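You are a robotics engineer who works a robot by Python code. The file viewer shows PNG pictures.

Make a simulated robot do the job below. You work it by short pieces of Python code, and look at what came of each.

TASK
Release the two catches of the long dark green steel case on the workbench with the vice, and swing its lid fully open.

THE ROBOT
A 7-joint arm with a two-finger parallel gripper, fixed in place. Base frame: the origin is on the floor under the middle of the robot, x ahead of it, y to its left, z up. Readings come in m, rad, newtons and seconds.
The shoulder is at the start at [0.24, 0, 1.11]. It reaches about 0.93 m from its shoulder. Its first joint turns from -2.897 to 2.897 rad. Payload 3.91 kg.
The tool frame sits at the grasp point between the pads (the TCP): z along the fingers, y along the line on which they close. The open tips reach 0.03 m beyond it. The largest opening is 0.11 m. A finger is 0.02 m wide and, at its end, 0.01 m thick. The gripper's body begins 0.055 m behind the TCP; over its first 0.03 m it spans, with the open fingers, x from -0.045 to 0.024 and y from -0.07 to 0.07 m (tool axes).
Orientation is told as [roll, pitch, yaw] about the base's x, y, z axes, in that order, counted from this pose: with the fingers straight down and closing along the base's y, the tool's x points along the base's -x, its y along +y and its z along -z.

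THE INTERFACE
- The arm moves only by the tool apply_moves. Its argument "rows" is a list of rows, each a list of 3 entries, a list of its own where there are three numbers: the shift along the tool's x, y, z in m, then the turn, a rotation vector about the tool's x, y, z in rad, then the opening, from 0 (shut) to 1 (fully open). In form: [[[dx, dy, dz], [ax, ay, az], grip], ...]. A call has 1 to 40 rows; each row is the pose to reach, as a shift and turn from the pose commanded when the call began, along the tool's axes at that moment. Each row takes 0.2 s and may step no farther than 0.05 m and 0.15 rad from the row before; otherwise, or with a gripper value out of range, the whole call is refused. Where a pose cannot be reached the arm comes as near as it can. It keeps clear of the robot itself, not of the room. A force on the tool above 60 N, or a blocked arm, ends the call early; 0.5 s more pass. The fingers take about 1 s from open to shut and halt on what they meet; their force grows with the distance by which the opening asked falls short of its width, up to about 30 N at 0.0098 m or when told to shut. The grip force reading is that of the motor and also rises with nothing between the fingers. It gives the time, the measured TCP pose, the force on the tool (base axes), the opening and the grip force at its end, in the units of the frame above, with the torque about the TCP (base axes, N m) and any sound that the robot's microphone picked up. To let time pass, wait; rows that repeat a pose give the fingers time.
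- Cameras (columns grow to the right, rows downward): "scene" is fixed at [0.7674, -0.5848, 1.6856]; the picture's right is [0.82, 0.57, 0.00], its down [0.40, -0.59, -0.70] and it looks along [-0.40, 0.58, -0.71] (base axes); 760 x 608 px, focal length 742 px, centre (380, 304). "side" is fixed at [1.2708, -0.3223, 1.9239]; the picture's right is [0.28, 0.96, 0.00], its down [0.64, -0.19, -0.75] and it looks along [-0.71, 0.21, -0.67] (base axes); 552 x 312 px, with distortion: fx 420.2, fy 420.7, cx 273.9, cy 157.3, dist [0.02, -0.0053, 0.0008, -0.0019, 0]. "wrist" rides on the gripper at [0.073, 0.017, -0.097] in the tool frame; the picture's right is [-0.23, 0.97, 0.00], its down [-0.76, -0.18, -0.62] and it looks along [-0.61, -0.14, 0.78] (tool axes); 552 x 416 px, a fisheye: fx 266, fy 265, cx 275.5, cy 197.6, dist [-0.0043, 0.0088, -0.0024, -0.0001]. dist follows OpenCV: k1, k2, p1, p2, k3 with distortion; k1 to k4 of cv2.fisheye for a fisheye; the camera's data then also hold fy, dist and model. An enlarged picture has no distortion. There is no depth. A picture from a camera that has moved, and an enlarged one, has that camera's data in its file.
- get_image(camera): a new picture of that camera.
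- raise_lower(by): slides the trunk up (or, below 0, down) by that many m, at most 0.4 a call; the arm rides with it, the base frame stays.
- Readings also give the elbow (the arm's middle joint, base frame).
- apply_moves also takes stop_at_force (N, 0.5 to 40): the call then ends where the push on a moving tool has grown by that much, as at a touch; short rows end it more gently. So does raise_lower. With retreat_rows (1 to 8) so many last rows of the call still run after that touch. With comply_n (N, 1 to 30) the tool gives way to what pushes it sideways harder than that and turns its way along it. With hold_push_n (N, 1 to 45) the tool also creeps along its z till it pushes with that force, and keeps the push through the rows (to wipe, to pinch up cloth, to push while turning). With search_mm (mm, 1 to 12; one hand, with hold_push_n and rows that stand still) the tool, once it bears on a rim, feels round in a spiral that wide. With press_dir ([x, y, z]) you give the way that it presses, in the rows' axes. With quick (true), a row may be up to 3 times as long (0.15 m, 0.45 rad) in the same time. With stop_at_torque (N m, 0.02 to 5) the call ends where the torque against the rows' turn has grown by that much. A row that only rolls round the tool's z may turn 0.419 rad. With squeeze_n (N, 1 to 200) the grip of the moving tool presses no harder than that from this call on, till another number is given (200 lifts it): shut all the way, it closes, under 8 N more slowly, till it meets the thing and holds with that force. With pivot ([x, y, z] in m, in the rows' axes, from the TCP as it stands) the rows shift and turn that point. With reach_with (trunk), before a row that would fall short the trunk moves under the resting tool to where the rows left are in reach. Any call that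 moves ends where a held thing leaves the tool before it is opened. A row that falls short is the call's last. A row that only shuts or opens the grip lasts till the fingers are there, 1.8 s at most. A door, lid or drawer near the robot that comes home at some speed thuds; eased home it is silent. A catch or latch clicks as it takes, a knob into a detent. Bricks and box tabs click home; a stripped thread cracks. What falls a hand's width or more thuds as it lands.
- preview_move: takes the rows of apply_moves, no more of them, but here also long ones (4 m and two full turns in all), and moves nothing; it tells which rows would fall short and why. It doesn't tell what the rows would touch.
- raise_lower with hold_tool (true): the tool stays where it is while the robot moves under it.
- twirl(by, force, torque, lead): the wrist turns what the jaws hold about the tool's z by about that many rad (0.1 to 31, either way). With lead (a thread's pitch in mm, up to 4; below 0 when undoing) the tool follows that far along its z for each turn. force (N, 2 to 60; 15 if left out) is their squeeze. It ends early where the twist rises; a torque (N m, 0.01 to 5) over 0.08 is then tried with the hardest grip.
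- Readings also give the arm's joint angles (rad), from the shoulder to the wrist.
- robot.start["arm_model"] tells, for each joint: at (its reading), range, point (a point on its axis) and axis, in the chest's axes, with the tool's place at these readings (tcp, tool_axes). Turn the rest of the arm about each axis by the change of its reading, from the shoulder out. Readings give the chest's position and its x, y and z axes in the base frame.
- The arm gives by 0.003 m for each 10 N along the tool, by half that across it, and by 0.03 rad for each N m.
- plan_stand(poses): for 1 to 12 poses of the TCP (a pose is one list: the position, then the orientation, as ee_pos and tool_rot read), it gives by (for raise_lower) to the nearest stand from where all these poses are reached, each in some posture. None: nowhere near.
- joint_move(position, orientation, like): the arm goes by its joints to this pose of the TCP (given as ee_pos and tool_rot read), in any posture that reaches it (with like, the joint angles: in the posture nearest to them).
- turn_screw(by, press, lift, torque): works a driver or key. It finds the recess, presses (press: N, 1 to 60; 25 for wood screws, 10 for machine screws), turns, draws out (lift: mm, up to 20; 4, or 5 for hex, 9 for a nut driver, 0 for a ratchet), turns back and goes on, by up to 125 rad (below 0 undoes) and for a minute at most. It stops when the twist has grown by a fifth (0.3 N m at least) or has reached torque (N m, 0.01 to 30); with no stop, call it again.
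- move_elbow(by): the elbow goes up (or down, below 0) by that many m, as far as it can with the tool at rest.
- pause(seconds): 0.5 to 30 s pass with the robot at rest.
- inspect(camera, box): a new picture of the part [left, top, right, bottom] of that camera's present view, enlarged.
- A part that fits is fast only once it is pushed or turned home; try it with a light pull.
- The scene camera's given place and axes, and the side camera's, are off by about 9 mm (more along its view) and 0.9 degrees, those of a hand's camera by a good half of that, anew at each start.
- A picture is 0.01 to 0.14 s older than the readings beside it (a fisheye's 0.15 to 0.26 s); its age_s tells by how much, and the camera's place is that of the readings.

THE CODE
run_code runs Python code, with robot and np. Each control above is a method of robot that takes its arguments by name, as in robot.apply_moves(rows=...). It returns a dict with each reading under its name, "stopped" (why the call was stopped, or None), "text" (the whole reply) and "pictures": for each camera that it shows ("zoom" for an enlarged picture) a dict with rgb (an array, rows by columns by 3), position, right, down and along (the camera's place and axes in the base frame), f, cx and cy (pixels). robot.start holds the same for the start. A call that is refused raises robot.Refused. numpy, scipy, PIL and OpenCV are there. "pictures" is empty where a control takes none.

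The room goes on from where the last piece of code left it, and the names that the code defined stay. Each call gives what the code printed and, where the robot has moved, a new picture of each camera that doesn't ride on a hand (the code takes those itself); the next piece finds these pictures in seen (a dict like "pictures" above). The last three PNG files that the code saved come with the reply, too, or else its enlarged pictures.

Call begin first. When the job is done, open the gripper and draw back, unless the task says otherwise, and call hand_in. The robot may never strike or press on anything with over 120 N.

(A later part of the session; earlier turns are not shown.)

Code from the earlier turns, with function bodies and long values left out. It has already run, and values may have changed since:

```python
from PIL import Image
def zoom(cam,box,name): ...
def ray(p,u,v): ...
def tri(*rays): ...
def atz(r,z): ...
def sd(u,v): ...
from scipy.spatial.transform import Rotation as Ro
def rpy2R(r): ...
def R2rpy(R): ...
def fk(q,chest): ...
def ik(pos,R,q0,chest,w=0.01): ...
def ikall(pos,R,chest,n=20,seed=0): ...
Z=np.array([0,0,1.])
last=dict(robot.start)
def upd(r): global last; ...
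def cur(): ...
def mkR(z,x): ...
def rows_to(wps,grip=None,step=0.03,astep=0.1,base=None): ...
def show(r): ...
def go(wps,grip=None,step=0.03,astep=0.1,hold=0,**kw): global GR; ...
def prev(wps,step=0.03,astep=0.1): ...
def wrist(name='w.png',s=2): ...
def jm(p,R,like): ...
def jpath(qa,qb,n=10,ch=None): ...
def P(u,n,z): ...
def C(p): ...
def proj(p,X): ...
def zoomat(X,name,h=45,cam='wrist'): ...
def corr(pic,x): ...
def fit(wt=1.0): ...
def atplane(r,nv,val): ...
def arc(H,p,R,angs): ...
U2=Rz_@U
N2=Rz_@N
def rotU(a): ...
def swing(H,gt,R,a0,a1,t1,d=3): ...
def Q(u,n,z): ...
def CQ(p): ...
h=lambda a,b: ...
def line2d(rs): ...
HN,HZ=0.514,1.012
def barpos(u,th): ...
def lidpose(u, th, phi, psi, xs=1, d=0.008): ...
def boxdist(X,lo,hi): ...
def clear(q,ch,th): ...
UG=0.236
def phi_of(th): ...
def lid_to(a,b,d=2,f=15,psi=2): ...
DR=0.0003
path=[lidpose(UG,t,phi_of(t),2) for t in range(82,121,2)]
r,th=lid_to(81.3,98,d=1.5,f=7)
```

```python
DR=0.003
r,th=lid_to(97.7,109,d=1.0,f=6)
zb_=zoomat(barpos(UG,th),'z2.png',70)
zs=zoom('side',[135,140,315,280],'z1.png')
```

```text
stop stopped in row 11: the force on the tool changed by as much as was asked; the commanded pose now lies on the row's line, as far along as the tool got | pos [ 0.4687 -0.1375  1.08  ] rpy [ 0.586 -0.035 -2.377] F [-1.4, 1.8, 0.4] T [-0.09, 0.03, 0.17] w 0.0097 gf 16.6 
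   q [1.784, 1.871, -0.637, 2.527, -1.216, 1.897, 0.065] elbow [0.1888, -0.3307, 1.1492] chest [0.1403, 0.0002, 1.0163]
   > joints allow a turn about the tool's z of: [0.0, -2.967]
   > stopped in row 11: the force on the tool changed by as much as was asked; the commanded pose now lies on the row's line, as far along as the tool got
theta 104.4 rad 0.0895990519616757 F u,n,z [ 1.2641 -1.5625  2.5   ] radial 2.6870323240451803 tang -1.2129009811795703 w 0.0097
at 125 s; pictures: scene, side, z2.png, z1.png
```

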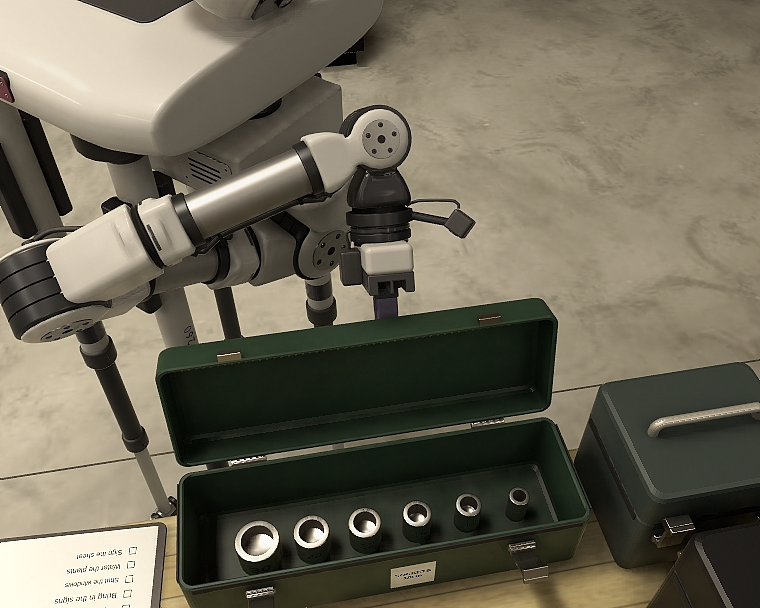

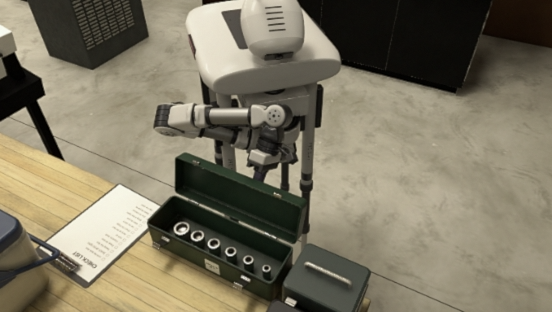

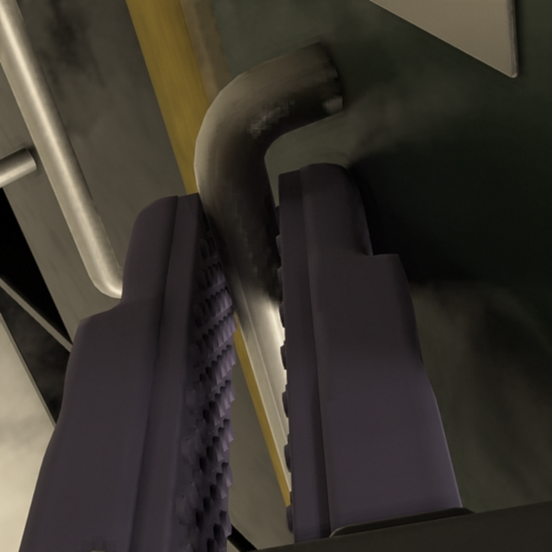

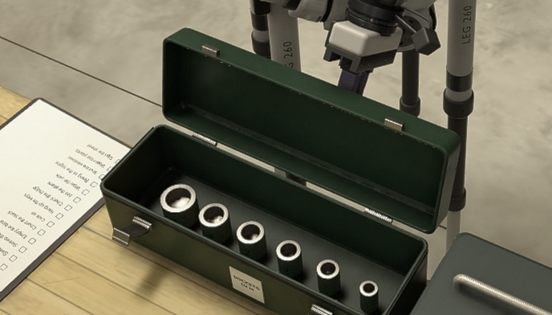

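```python
def lidpic(): 
    return robot.inspect(camera='scene',box=[470,280,570,360])['pictures']['zoom']['rgb']
ims=[lidpic()]
for i in range(3):
    p,R=cur();bp=CQ(p+R@np.array([0,0,0.022]));ang=np.arctan2(bp[2]-HZ,bp[1]-HN)
    t=-N2*np.sin(ang)+Z*np.cos(ang);rad=N2*np.cos(ang)+Z*np.sin(ang)
    row=[(R.T@t*0.0012).tolist(),[0,0,0],0.0]
    r=upd(robot.apply_moves(rows=[row]*6))
    F=np.array(r['mean force']) if 'mean force' in r else np.array(r['force'])
    p,R=cur();bp=CQ(p+R@np.array([0,0,0.022]))
    print(i,r['stopped'],bp,'tang',F@t,'rad',F@rad,r['joint angles'])
    ims.append(lidpic())
    if F@t<-7: break
Image.fromarray(np.vstack([np.hstack(ims[:2]),np.hstack([ims[-2],ims[-1]])])).resize((1140,912)).save('z1.png')
```

```text
0 None [0.2357 0.4394 1.0617] tang -3.4070574115133554 rad 4.26325845027999 [1.785, 1.868, -0.635, 2.531, -1.22, 1.895, 0.066]
1 None [0.2356 0.4394 1.0617] tang -7.588528883896892 rad 3.1301360773050892 [1.787, 1.866, -0.634, 2.532, -1.222, 1.894, 0.068]
at 128 s; pictures: scene, side, z1.png
```

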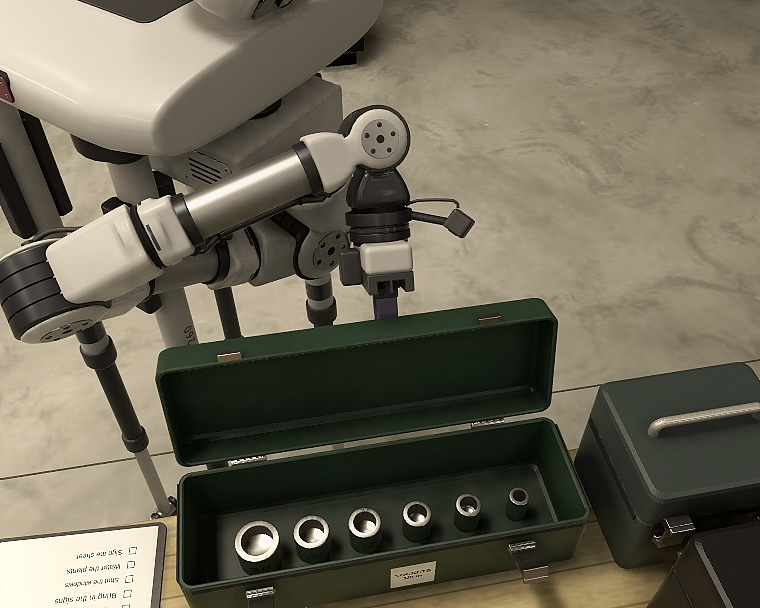

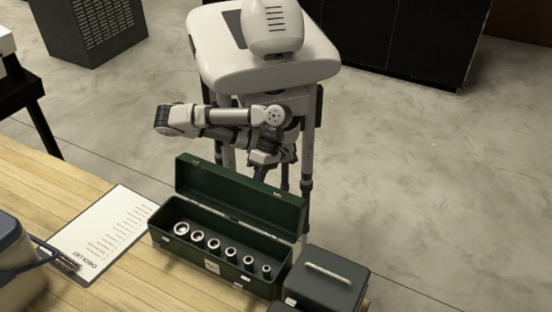

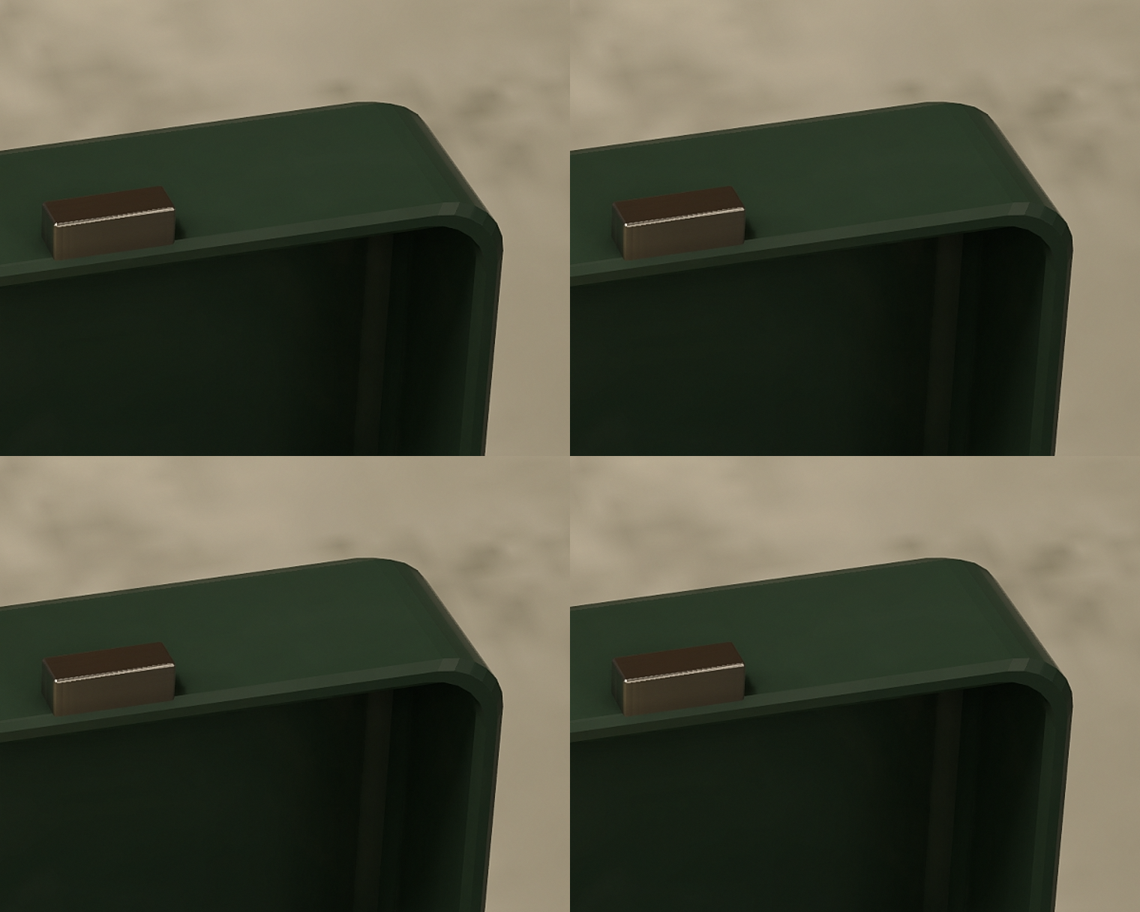

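```python
p,R=cur()
r=upd(robot.apply_moves(rows=[[(R.T@(-t*0.0015)).tolist(),[0,0,0],0.0]]*3));show(r)
r=upd(robot.apply_moves(rows=[[[0,0,0],[0,0,0],0.13]]*6));show(r);GR=0.13
p,R=cur();print(CQ(p))
zb_=zoomat(barpos(UG,105),'z2.png',70)
w1_=[(p-R[:,2]*0.02,R),(p-R[:,2]*0.04+U2*0.02,R),(p-R[:,2]*0.05+U2*0.08,R)]
prev(w1_,0.005)
w2_=[(p-R[:,2]*0.05,R)]
prev(w2_,0.005)
```

```text
stop None | pos [ 0.4684 -0.1375  1.0799] rpy [ 0.596 -0.026 -2.377] F [3.0, 1.4, 5.0] T [-0.18, 0.02, 0.28] w 0.0097 gf 17.3 
   q [1.787, 1.866, -0.634, 2.532, -1.222, 1.894, 0.068] elbow [0.1892, -0.3346, 1.1482] chest [0.1404, 0.0003, 1.0163]
   > mean force: [3.45, 1.46, 5.4]
   > joints allow a turn about the tool's z of: [0.0, -3.142]
stop None | pos [ 0.4675 -0.1365  1.0785] rpy [ 0.594 -0.031 -2.373] F [-1.6, 3.3, -1.0] T [0.03, 0.07, 0.05] w 0.0141 gf 0.1 
   q [1.785, 1.866, -0.632, 2.534, -1.218, 1.895, 0.065] elbow [0.1895, -0.336, 1.1487] chest [0.1403, 0.0002, 1.0163]
   > mean force: [-1.56, 1.38, -0.79]
   > joints allow a turn about the tool's z of: [0.0, -3.142]
[0.2364 0.4258 1.0785]
would fall short: row 14, 15, 16, 17, 18, 19, 20, 21, 22, 23 (row 14: the arm would meet the robot's body; short by 0.004 m and 0.0 rad; another posture of the arm reaches the last pose; with reach_with the robot looks for a place from which the rows are in reach)
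would fall short: row 10, 11 (row 10: the arm would meet the robot's body; short by 0.005 m and 0.0 rad; another posture of the arm reaches the last pose; with reach_with the robot looks for a place from which the rows are in reach)
at 130 s; pictures: scene, side, z2.png
```

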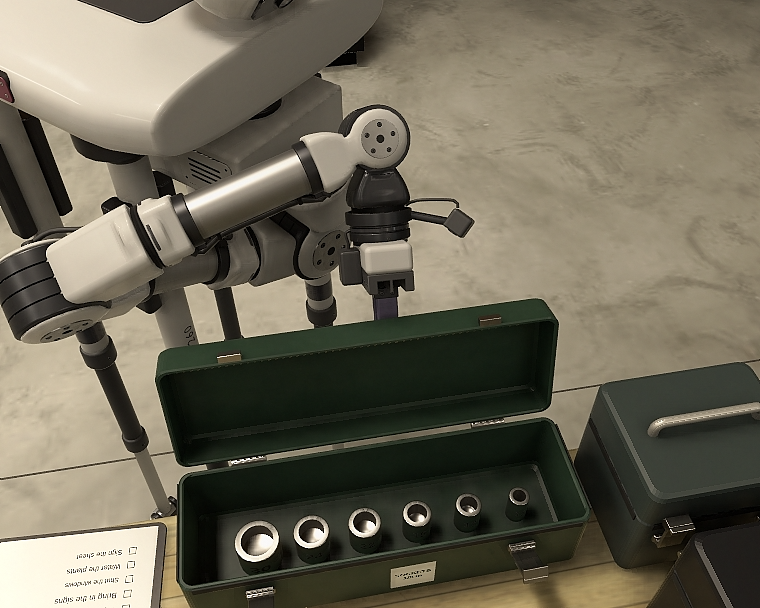

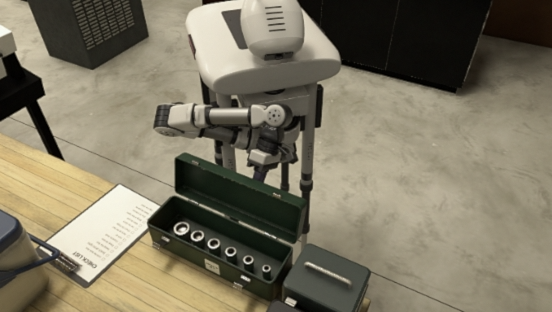

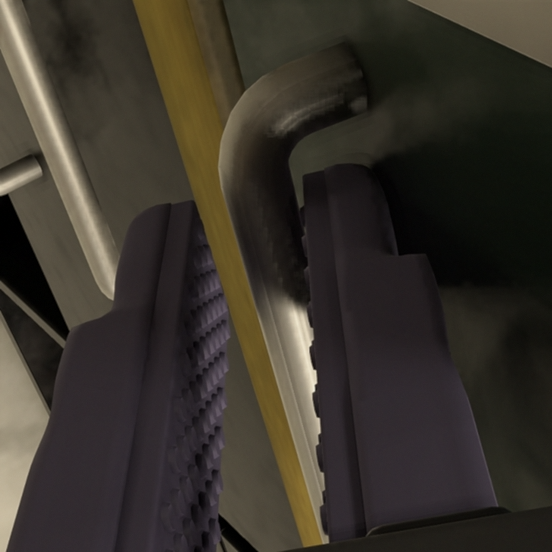

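```python
p,R=cur()
pa=p-R[:,2]*0.028
Wp=pa-R[:,2]*0.205
Rr=rotU(np.radians(9))
wps=[(pa,R),(Wp+Rr@(pa-Wp),Rr@R)]
print(CQ(wps[1][0]))
prev(wps,0.005,0.03)
r=go(wps[:1],step=0.003,stop_at_force=6,hold=1)
print(CQ(last['ee_pos']))
zb_=zoomat(barpos(UG,105),'z2.png',70)
```

```text
[0.2373 0.3821 1.0858]
every row is in reach
stop stopped in row 4: the force on the tool changed by as much as was asked; the commanded pose now lies on the row's line, as far along as the tool got | pos [ 0.4672 -0.1361  1.0798] rpy [ 0.591 -0.026 -2.387] F [-1.5, 1.9, -1.3] T [0.06, 0.06, 0.05] w 0.0141 gf 0.1 
   q [1.759, 1.855, -0.625, 2.527, -1.215, 1.929, 0.089] elbow [0.1968, -0.3387, 1.1455] chest [0.1398, -0.0005, 1.0141]
   > joints allow a turn about the tool's z of: [0.0, -2.967]
   > stopped in row 4: the force on the tool changed by as much as was asked; the commanded pose now lies on the row's line, as far along as the tool got
[0.2364 0.4253 1.0798]
at 132 s; pictures: scene, side, z2.png
```

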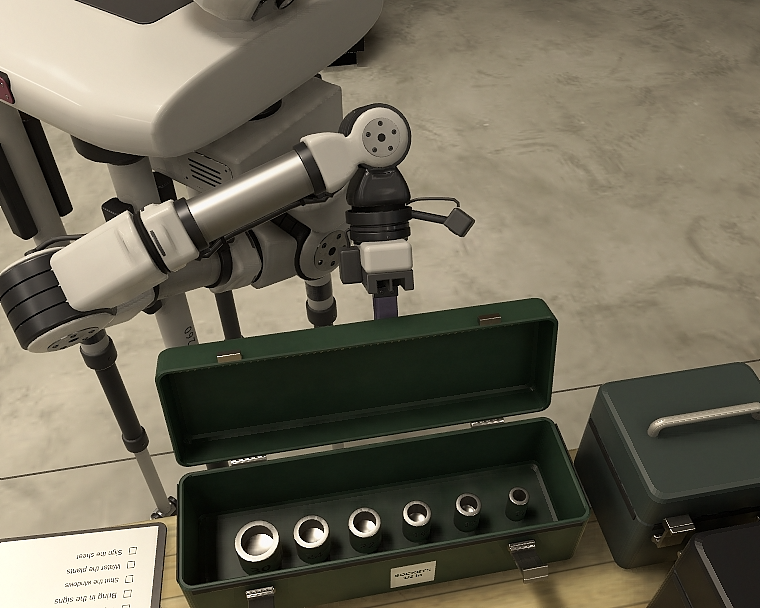

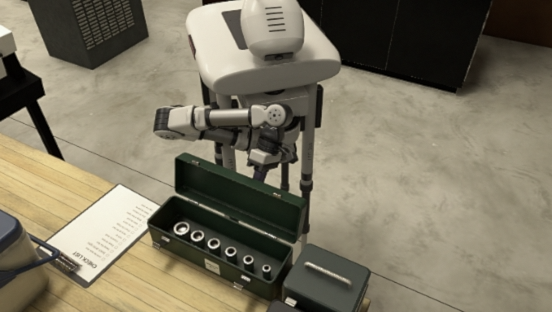

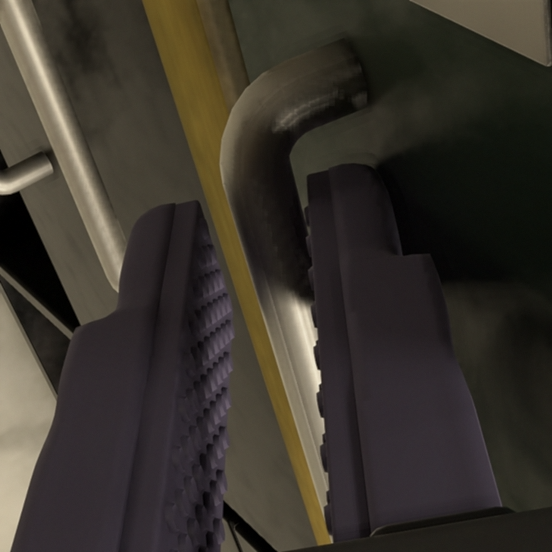

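```python
def step(dp,ang=0,piv=None,n=3,hold=3,f=9):
    p,R=cur();piv=p if piv is None else piv
    Rr=rotU(np.radians(ang));rows=[]
    for i in range(1,n+1):
        Ri=rotU(np.radians(ang*i/n));pi=piv+Ri@(p-piv)+dp*i/n
        rows.append([(R.T@(pi-p)).tolist(),Ro.from_matrix(R.T@Ri@R).as_rotvec().tolist(),GR])
    r=upd(robot.apply_moves(rows=rows+[rows[-1]]*hold,stop_at_force=f))
    F=np.array(r.get('mean force',r['force']));p,R=cur()
    print(r['stopped'],'tcp',CQ(p),'tipc',CQ(p+R[:,2]*0.03),'F(u,n,z)',CQ(F),'Ftool',R.T@F,'q',r['joint angles'])
    return r
p,R=cur();print(R.T@np.array(last['force']))
r=step(-R[:,2]*0.002,ang=6,piv=p+R@np.array([0,0.002,0.023]),n=5)
zb_=zoomat(barpos(UG,105),'z2.png',70)
```

```text
[ 0.2424 -2.7237 -0.2692]
None tcp [0.2364 0.4265 1.0842] tipc [0.2354 0.4406 1.0577] F(u,n,z) [-0.1488 -1.3426 -2.04  ] Ftool [-0.1182 -2.1414  1.1777] q [1.799, 1.894, -0.654, 2.459, -1.134, 1.883, 0.033]
at 133 s; pictures: scene, side, z2.png
```

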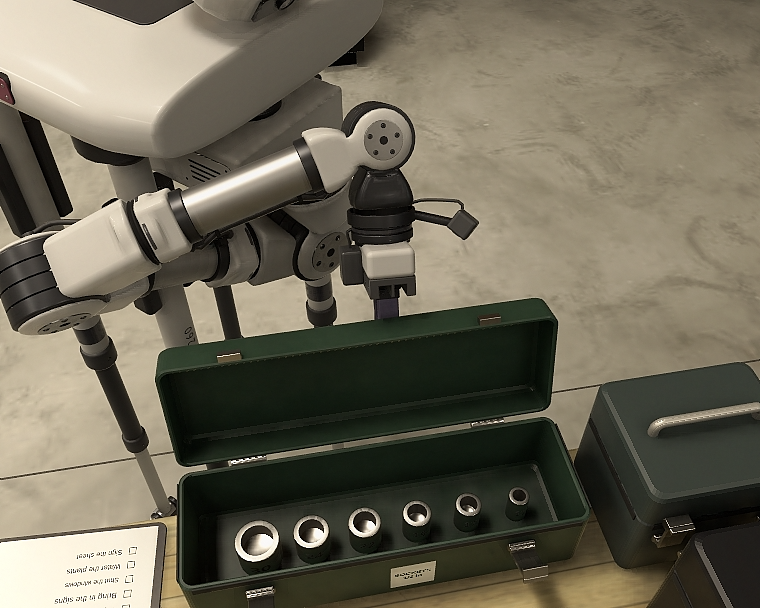

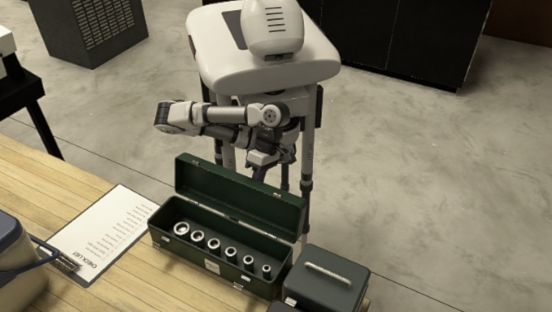

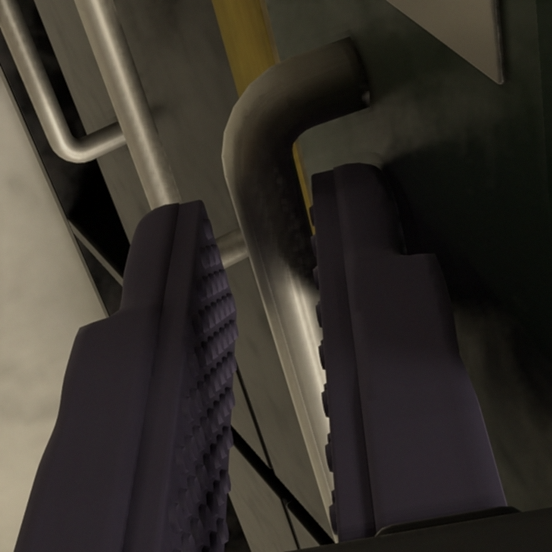

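```python
for i in range(4):
    p,R=cur()
    r=step(-R[:,2]*0.004-R[:,1]*0.0006,n=3)
    if r['stopped']: break
zb_=zoomat(barpos(UG,105),'z2.png',70)
Image.fromarray(lidpic()).save('z1.png')
```

```text
None tcp [0.2376 0.4246 1.0866] tipc [0.2365 0.4387 1.0601] F(u,n,z) [-0.0373 -0.3463 -0.59  ] Ftool [-0.0269 -0.5829  0.359 ] q [1.782, 1.887, -0.642, 2.457, -1.129, 1.904, 0.047]
None tcp [0.2373 0.4218 1.0901] tipc [0.2362 0.4359 1.0636] F(u,n,z) [-0.2838 -0.1823 -0.12  ] Ftool [-0.2839 -0.216   0.0305] q [1.78, 1.894, -0.632, 2.454, -1.117, 1.908, 0.052]
None tcp [0.2363 0.4204 1.0936] tipc [0.2352 0.4345 1.0671] F(u,n,z) [ 0.0087  0.2898 -0.08  ] Ftool [0.0172 0.2181 0.2065] q [1.78, 1.899, -0.621, 2.445, -1.108, 1.913, 0.051]
None tcp [0.236  0.4181 1.0966] tipc [0.2349 0.4322 1.0701] F(u,n,z) [-0.3226  0.4826  0.19  ] Ftool [-0.3178  0.5168  0.071 ] q [1.782, 1.902, -0.609, 2.445, -1.096, 1.916, 0.054]
at 139 s; pictures: scene, side, z2.png, z1.png
```

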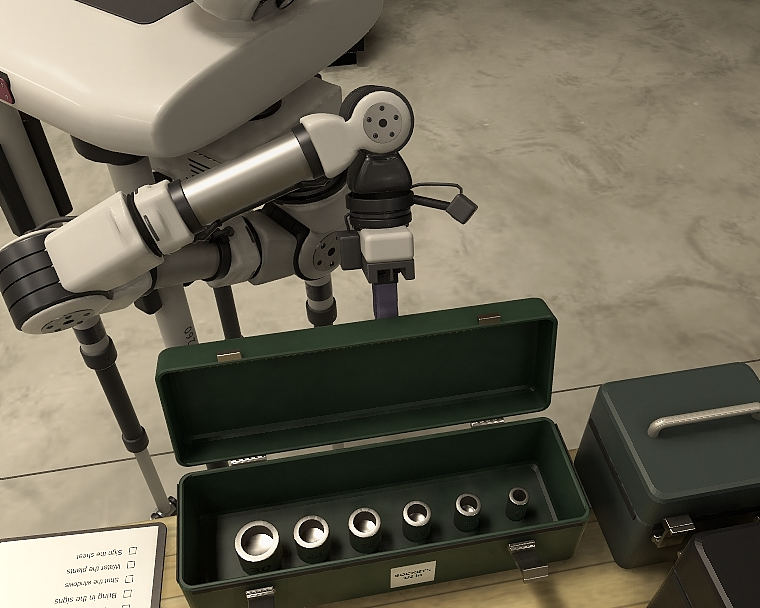

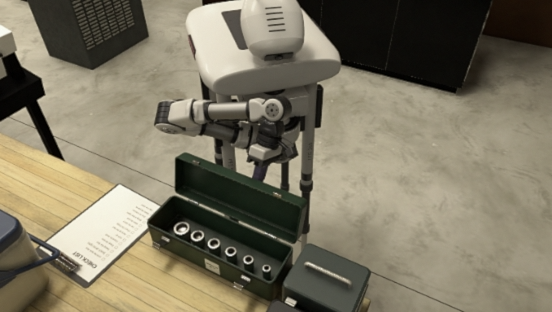

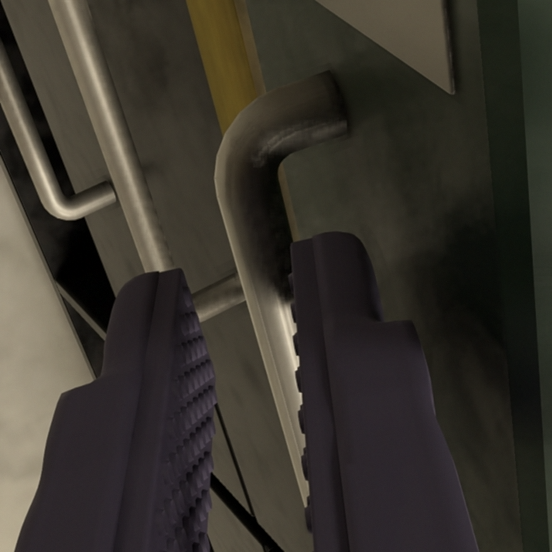

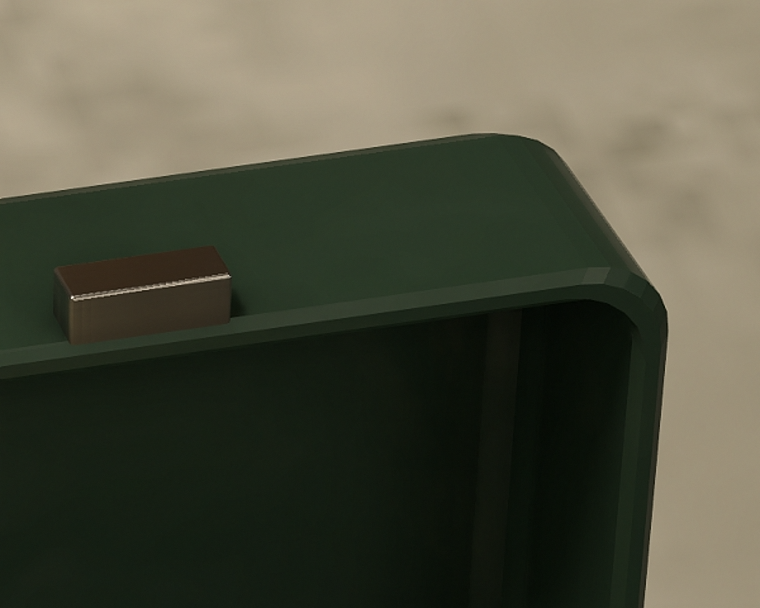

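```python
p,R=cur()
pa=p-R[:,2]*0.008
Wp=pa-R[:,2]*0.205
Rr=rotU(np.radians(7))
wps=[(pa,R),(Wp+Rr@(pa-Wp),Rr@R)]
pb,Rb=wps[1]
print('tip outer',CQ(pb+Rb@np.array([0,0.017,0.03])),'body corner',CQ(pb+Rb@np.array([0,0.07,-0.055])))
prev(wps,0.005,0.03)
r=go(wps,step=0.004,astep=0.02,stop_at_force=5,hold=2)
p,R=cur();print('tip outer',CQ(p+R@np.array([0,0.017,0.03])))
if r['stopped'] is None and CQ(p+R@np.array([0,0.017,0.03]))[1]<0.428:
    r=upd(robot.raise_lower(by=0.115,stop_at_force=5));show(r)
    print(CQ(last['ee_pos']))
ww=wrist()
```

```text
tip outer [0.2351 0.4182 1.0714] body corner [0.2379 0.4371 1.1697]
every row is in reach
stop None | pos [ 0.4419 -0.1117  1.0932] rpy [ 0.367 -0.029 -2.379] F [0.6, 0.2, 0.0] T [0.0, -0.01, -0.04] w 0.015 gf 0.1 
   q [1.749, 1.892, -0.583, 2.433, -0.953, 1.946, 0.12] elbow [0.2003, -0.3334, 1.1557] chest [0.1393, 0.0, 1.0151]
   > mean force: [-0.04, -0.09, -0.16]
   > joints allow a turn about the tool's z of: [0.0, -3.142]
tip outer [0.2345 0.4167 1.0713]
stop None | pos [ 0.4433 -0.1098  1.2079] rpy [ 0.367 -0.029 -2.379] F [0.6, -0.5, 0.0] T [-0.02, -0.03, -0.04] w 0.015 gf 0.1 
   q [1.742, 1.888, -0.579, 2.433, -0.951, 1.955, 0.126] elbow [0.1979, -0.3327, 1.2703] chest [0.1398, -0.0, 1.1296]
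[0.2379 0.3898 1.2079]
at 149 s; pictures: scene, side, w.png
```

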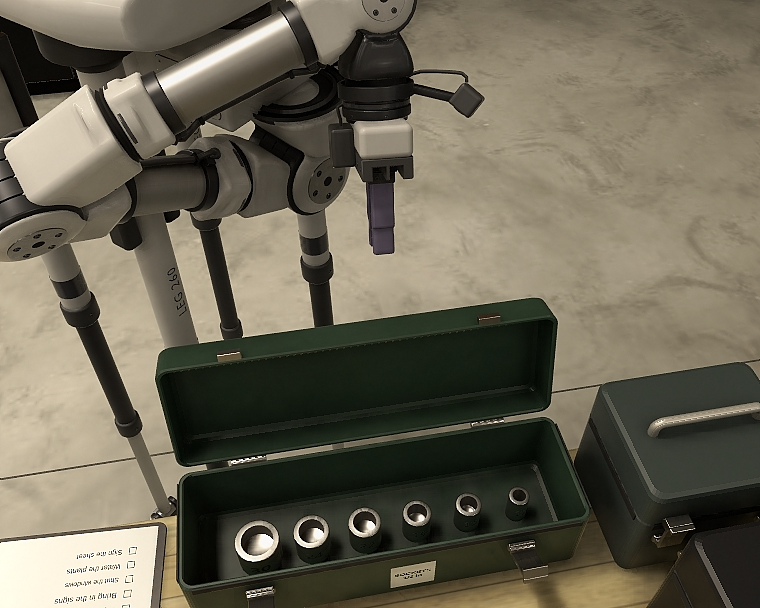

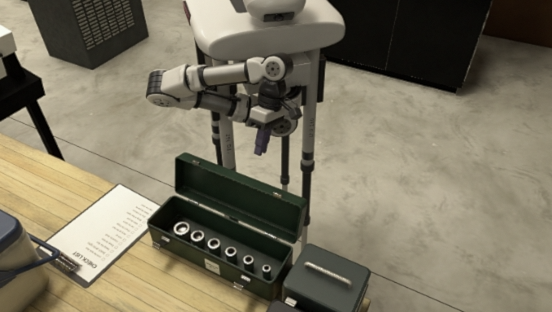

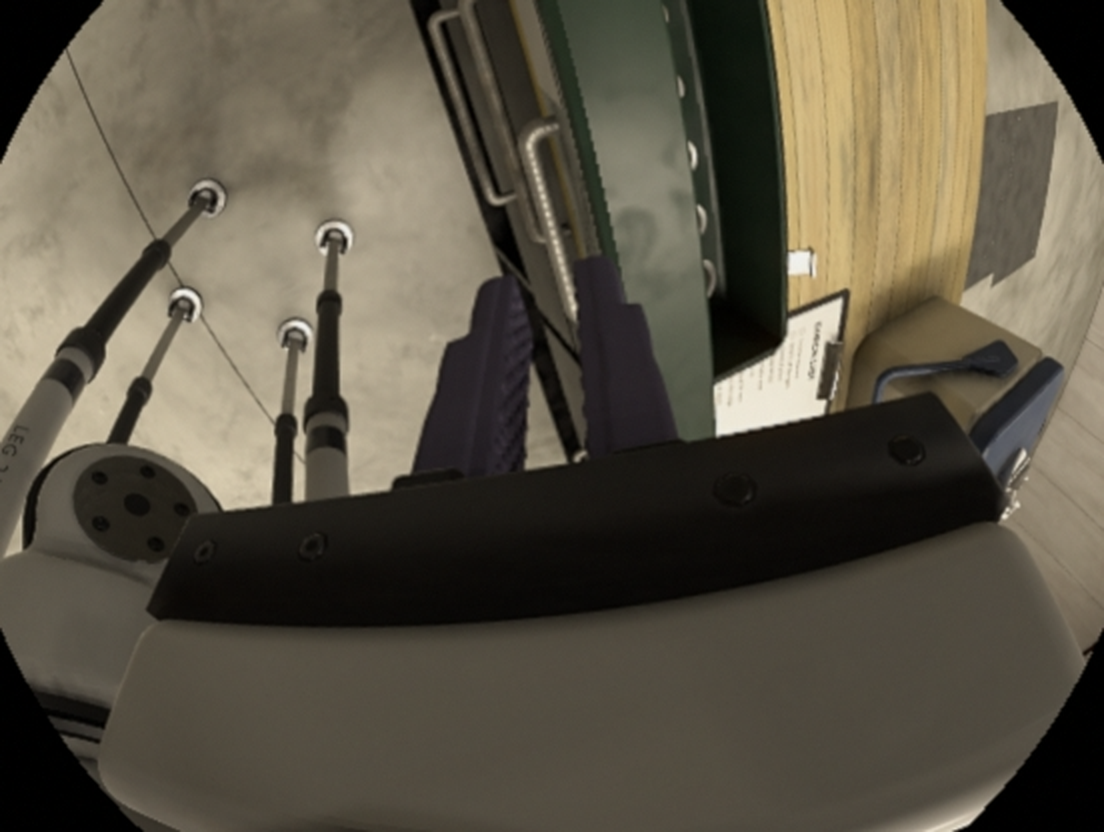

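```python
r=upd(robot.raise_lower(by=0.03));show(r)
ch=np.array(last['chest position']);qa=np.array(last['joint angles'])
qb=np.array([0.75,1.92,-0.70,2.1,-0.9,1.9,-0.3])
for s in np.linspace(0,1,7):
    q=qa+(qb-qa)*s;print(CQ(fk(q,ch)[0]),clear(q,ch,105))
w=jpath(qa,qb,10)
print(len(rows_to(w,1,0.03,0.1)))
prev(w)
```

```text
stop None | pos [ 0.4428 -0.111   1.2395] rpy [ 0.367 -0.029 -2.379] F [-0.5, -0.3, -0.6] T [-0.01, -0.01, -0.02] w 0.015 gf 0.1 
   q [1.742, 1.888, -0.579, 2.431, -0.951, 1.955, 0.126] elbow [0.2024, -0.3324, 1.2981] chest [0.1408, -0.0004, 1.1593]
[0.2366 0.3914 1.2385] (np.float64(0.175), np.float64(0.317), array([-0.0888,  0.3786,  1.2996]))
[0.2771 0.3851 1.2478] (np.float64(0.156), np.float64(0.3), array([-0.05  ,  0.4185,  1.301 ]))
[0.3169 0.3721 1.2568] (np.float64(0.146), np.float64(0.288), array([-0.0052,  0.4512,  1.3024]))
[0.355  0.3526 1.2657] (np.float64(0.139), np.float64(0.281), array([0.0444, 0.4761, 1.3038]))
[0.3904 0.3266 1.2744] (np.float64(0.135), np.float64(0.278), array([0.0973, 0.4923, 1.3052]))
[0.4222 0.2946 1.2829] (np.float64(0.134), np.float64(0.276), array([0.152 , 0.4994, 1.3065]))
[0.4493 0.2571 1.2911] (np.float64(0.135), np.float64(0.278), array([0.2071, 0.4974, 1.3078]))
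20
every row is in reach
at 150 s; pictures: scene, side
```

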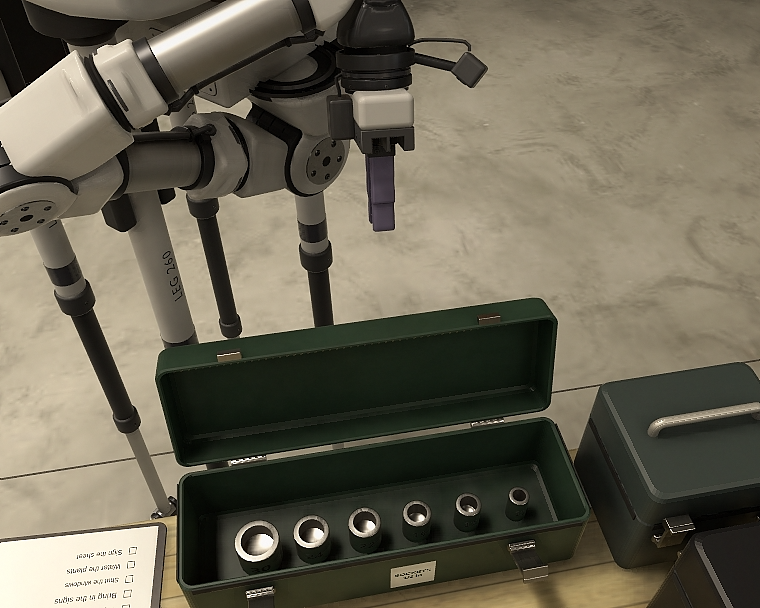

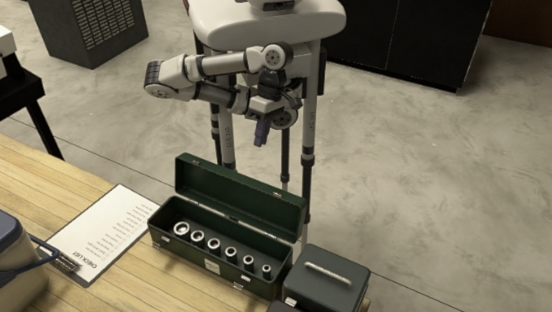

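```python
for a,b in [(0,3),(3,6),(6,9)]:
    r=go(w[a:b],hold=1)
    c=clear(np.array(r['joint angles']),np.array(r['chest position']),105);print(c)
    if r['stopped'] or c[0]<0.115: break
go([cur()],grip=1.0,hold=5,squeeze_n=200)
r=upd(robot.pause(seconds=3));show(r)
zs=zoom('side',[120,135,400,312],'z1.png')
zt=zoom('scene',[140,280,620,608],'z2.png')
Image.fromarray(lidpic()).save('z3.png')
```

```text
stop None | pos [ 0.4839 -0.0498  1.2515] rpy [ 0.295 -0.014 -2.018] F [-0.7, -0.2, -0.4] T [-0.01, 0.0, 0.0] w 0.015 gf 0.0 
   q [1.536, 1.962, -0.637, 2.332, -0.916, 1.852, -0.07] elbow [0.2715, -0.3213, 1.3224] chest [0.1407, -0.0004, 1.1588]
   > joints allow a turn about the tool's z of: [0.0, -2.967]
(np.float64(0.169), np.float64(0.313), array([-0.032 ,  0.4204,  1.3223]))
stop None | pos [0.5054 0.0251 1.2754] rpy [ 0.24   0.034 -1.653] F [0.4, 0.5, -0.6] T [0.0, 0.01, 0.02] w 0.015 gf 0.2 
   q [1.269, 1.991, -0.67, 2.229, -0.88, 1.813, -0.222] elbow [0.355, -0.298, 1.33] chest [0.1393, -0.0012, 1.1603]
   > joints allow a turn about the tool's z of: [0.175, -2.793]
(np.float64(0.161), np.float64(0.304), array([0.0427, 0.461 , 1.3324]))
stop None | pos [0.5044 0.1051 1.2843] rpy [ 0.185  0.079 -1.295] F [0.4, -0.5, -0.3] T [0.03, 0.0, -0.02] w 0.015 gf 0.0 
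   q [1.012, 2.033, -0.733, 2.142, -0.833, 1.756, -0.384] elbow [0.4253, -0.2519, 1.343] chest [0.1392, -0.0013, 1.1604]
   > joints allow a turn about the tool's z of: [0.524, -2.793]
(np.float64(0.163), np.float64(0.306), array([0.1241, 0.4772, 1.3444]))
stop None | pos [0.5046 0.1052 1.2842] rpy [ 0.185  0.079 -1.295] F [0.0, 0.7, -0.5] T [0.0, -0.01, 0.01] w 0.1099 gf 0.0 
   q [1.012, 2.033, -0.733, 2.142, -0.833, 1.756, -0.384] elbow [0.4253, -0.2519, 1.343] chest [0.1394, -0.0013, 1.1603]
   > mean force: [-0.05, -0.21, 0.06]
   > joints allow a turn about the tool's z of: [0.524, -2.793]
stop None | pos [0.5046 0.1052 1.2842] rpy [ 0.185  0.079 -1.295] F [-0.1, -0.4, 0.0] T [0.0, 0.0, 0.01] w 0.1099 gf 0.1 
   q [1.012, 2.033, -0.733, 2.142, -0.833, 1.756, -0.384] elbow [0.4253, -0.2519, 1.343] chest [0.1394, -0.0013, 1.1603]
   > mean force: [0.03, 0.07, 0.06]
at 161 s; pictures: scene, side, z1.png, z2.png, z3.png
```

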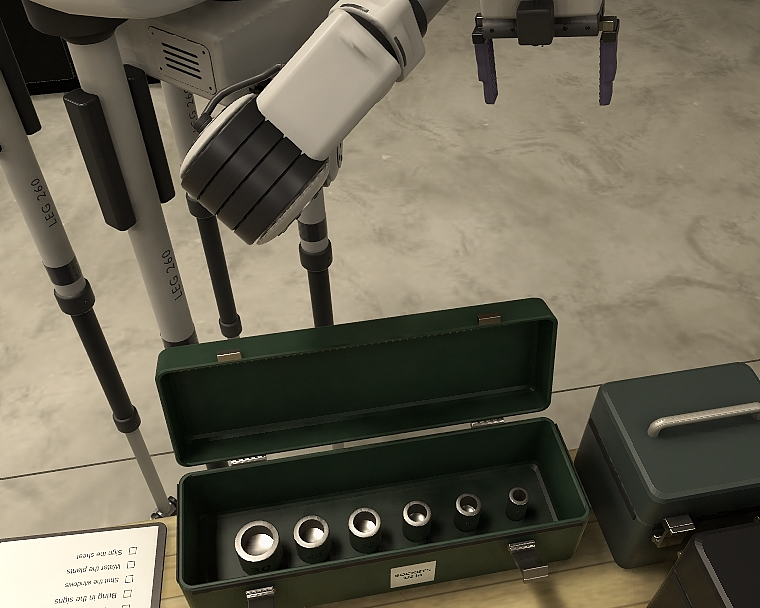

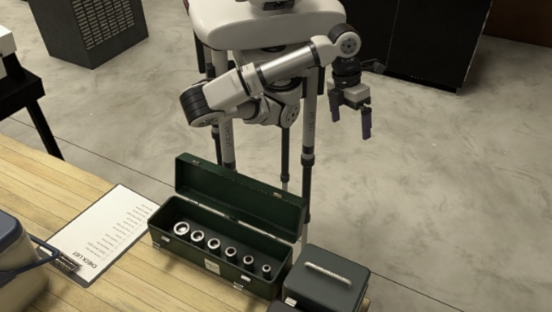

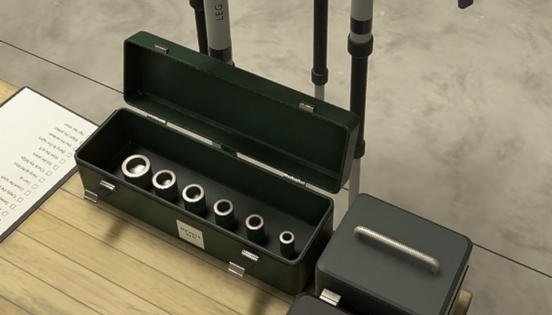

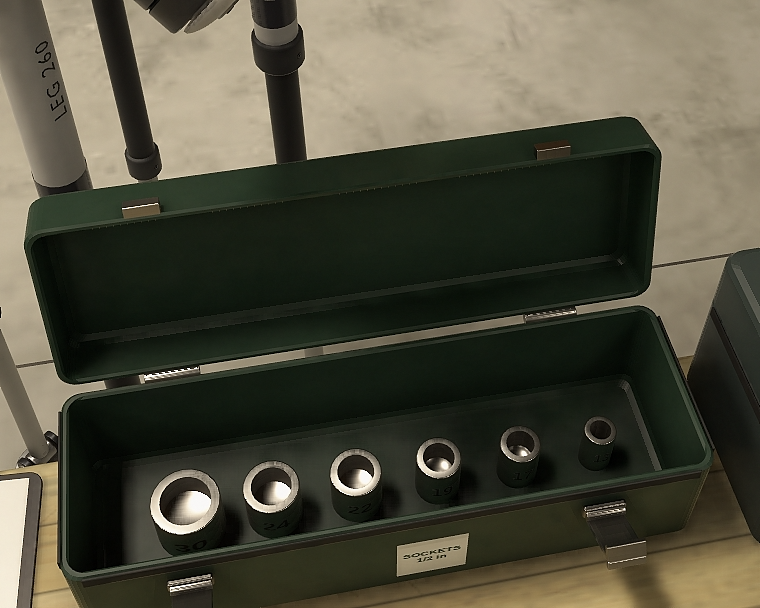

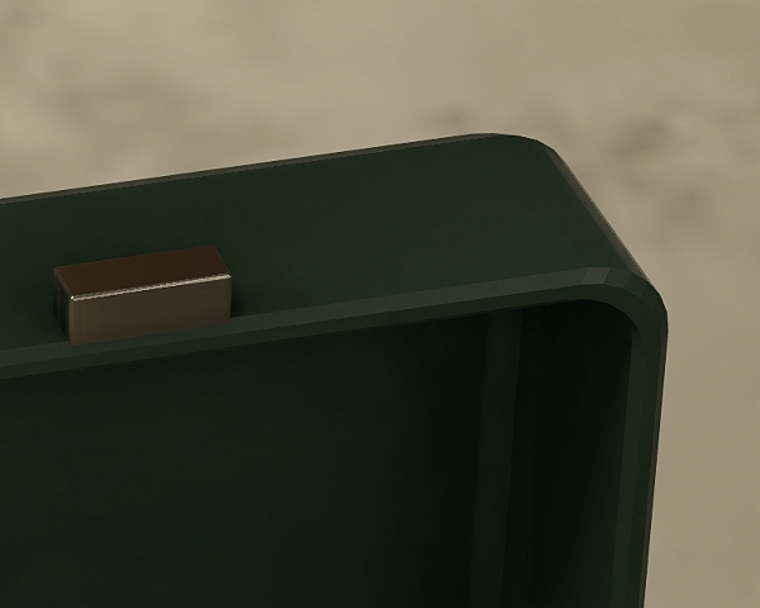

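Request:
hand_in()

```text
Handed in.
```

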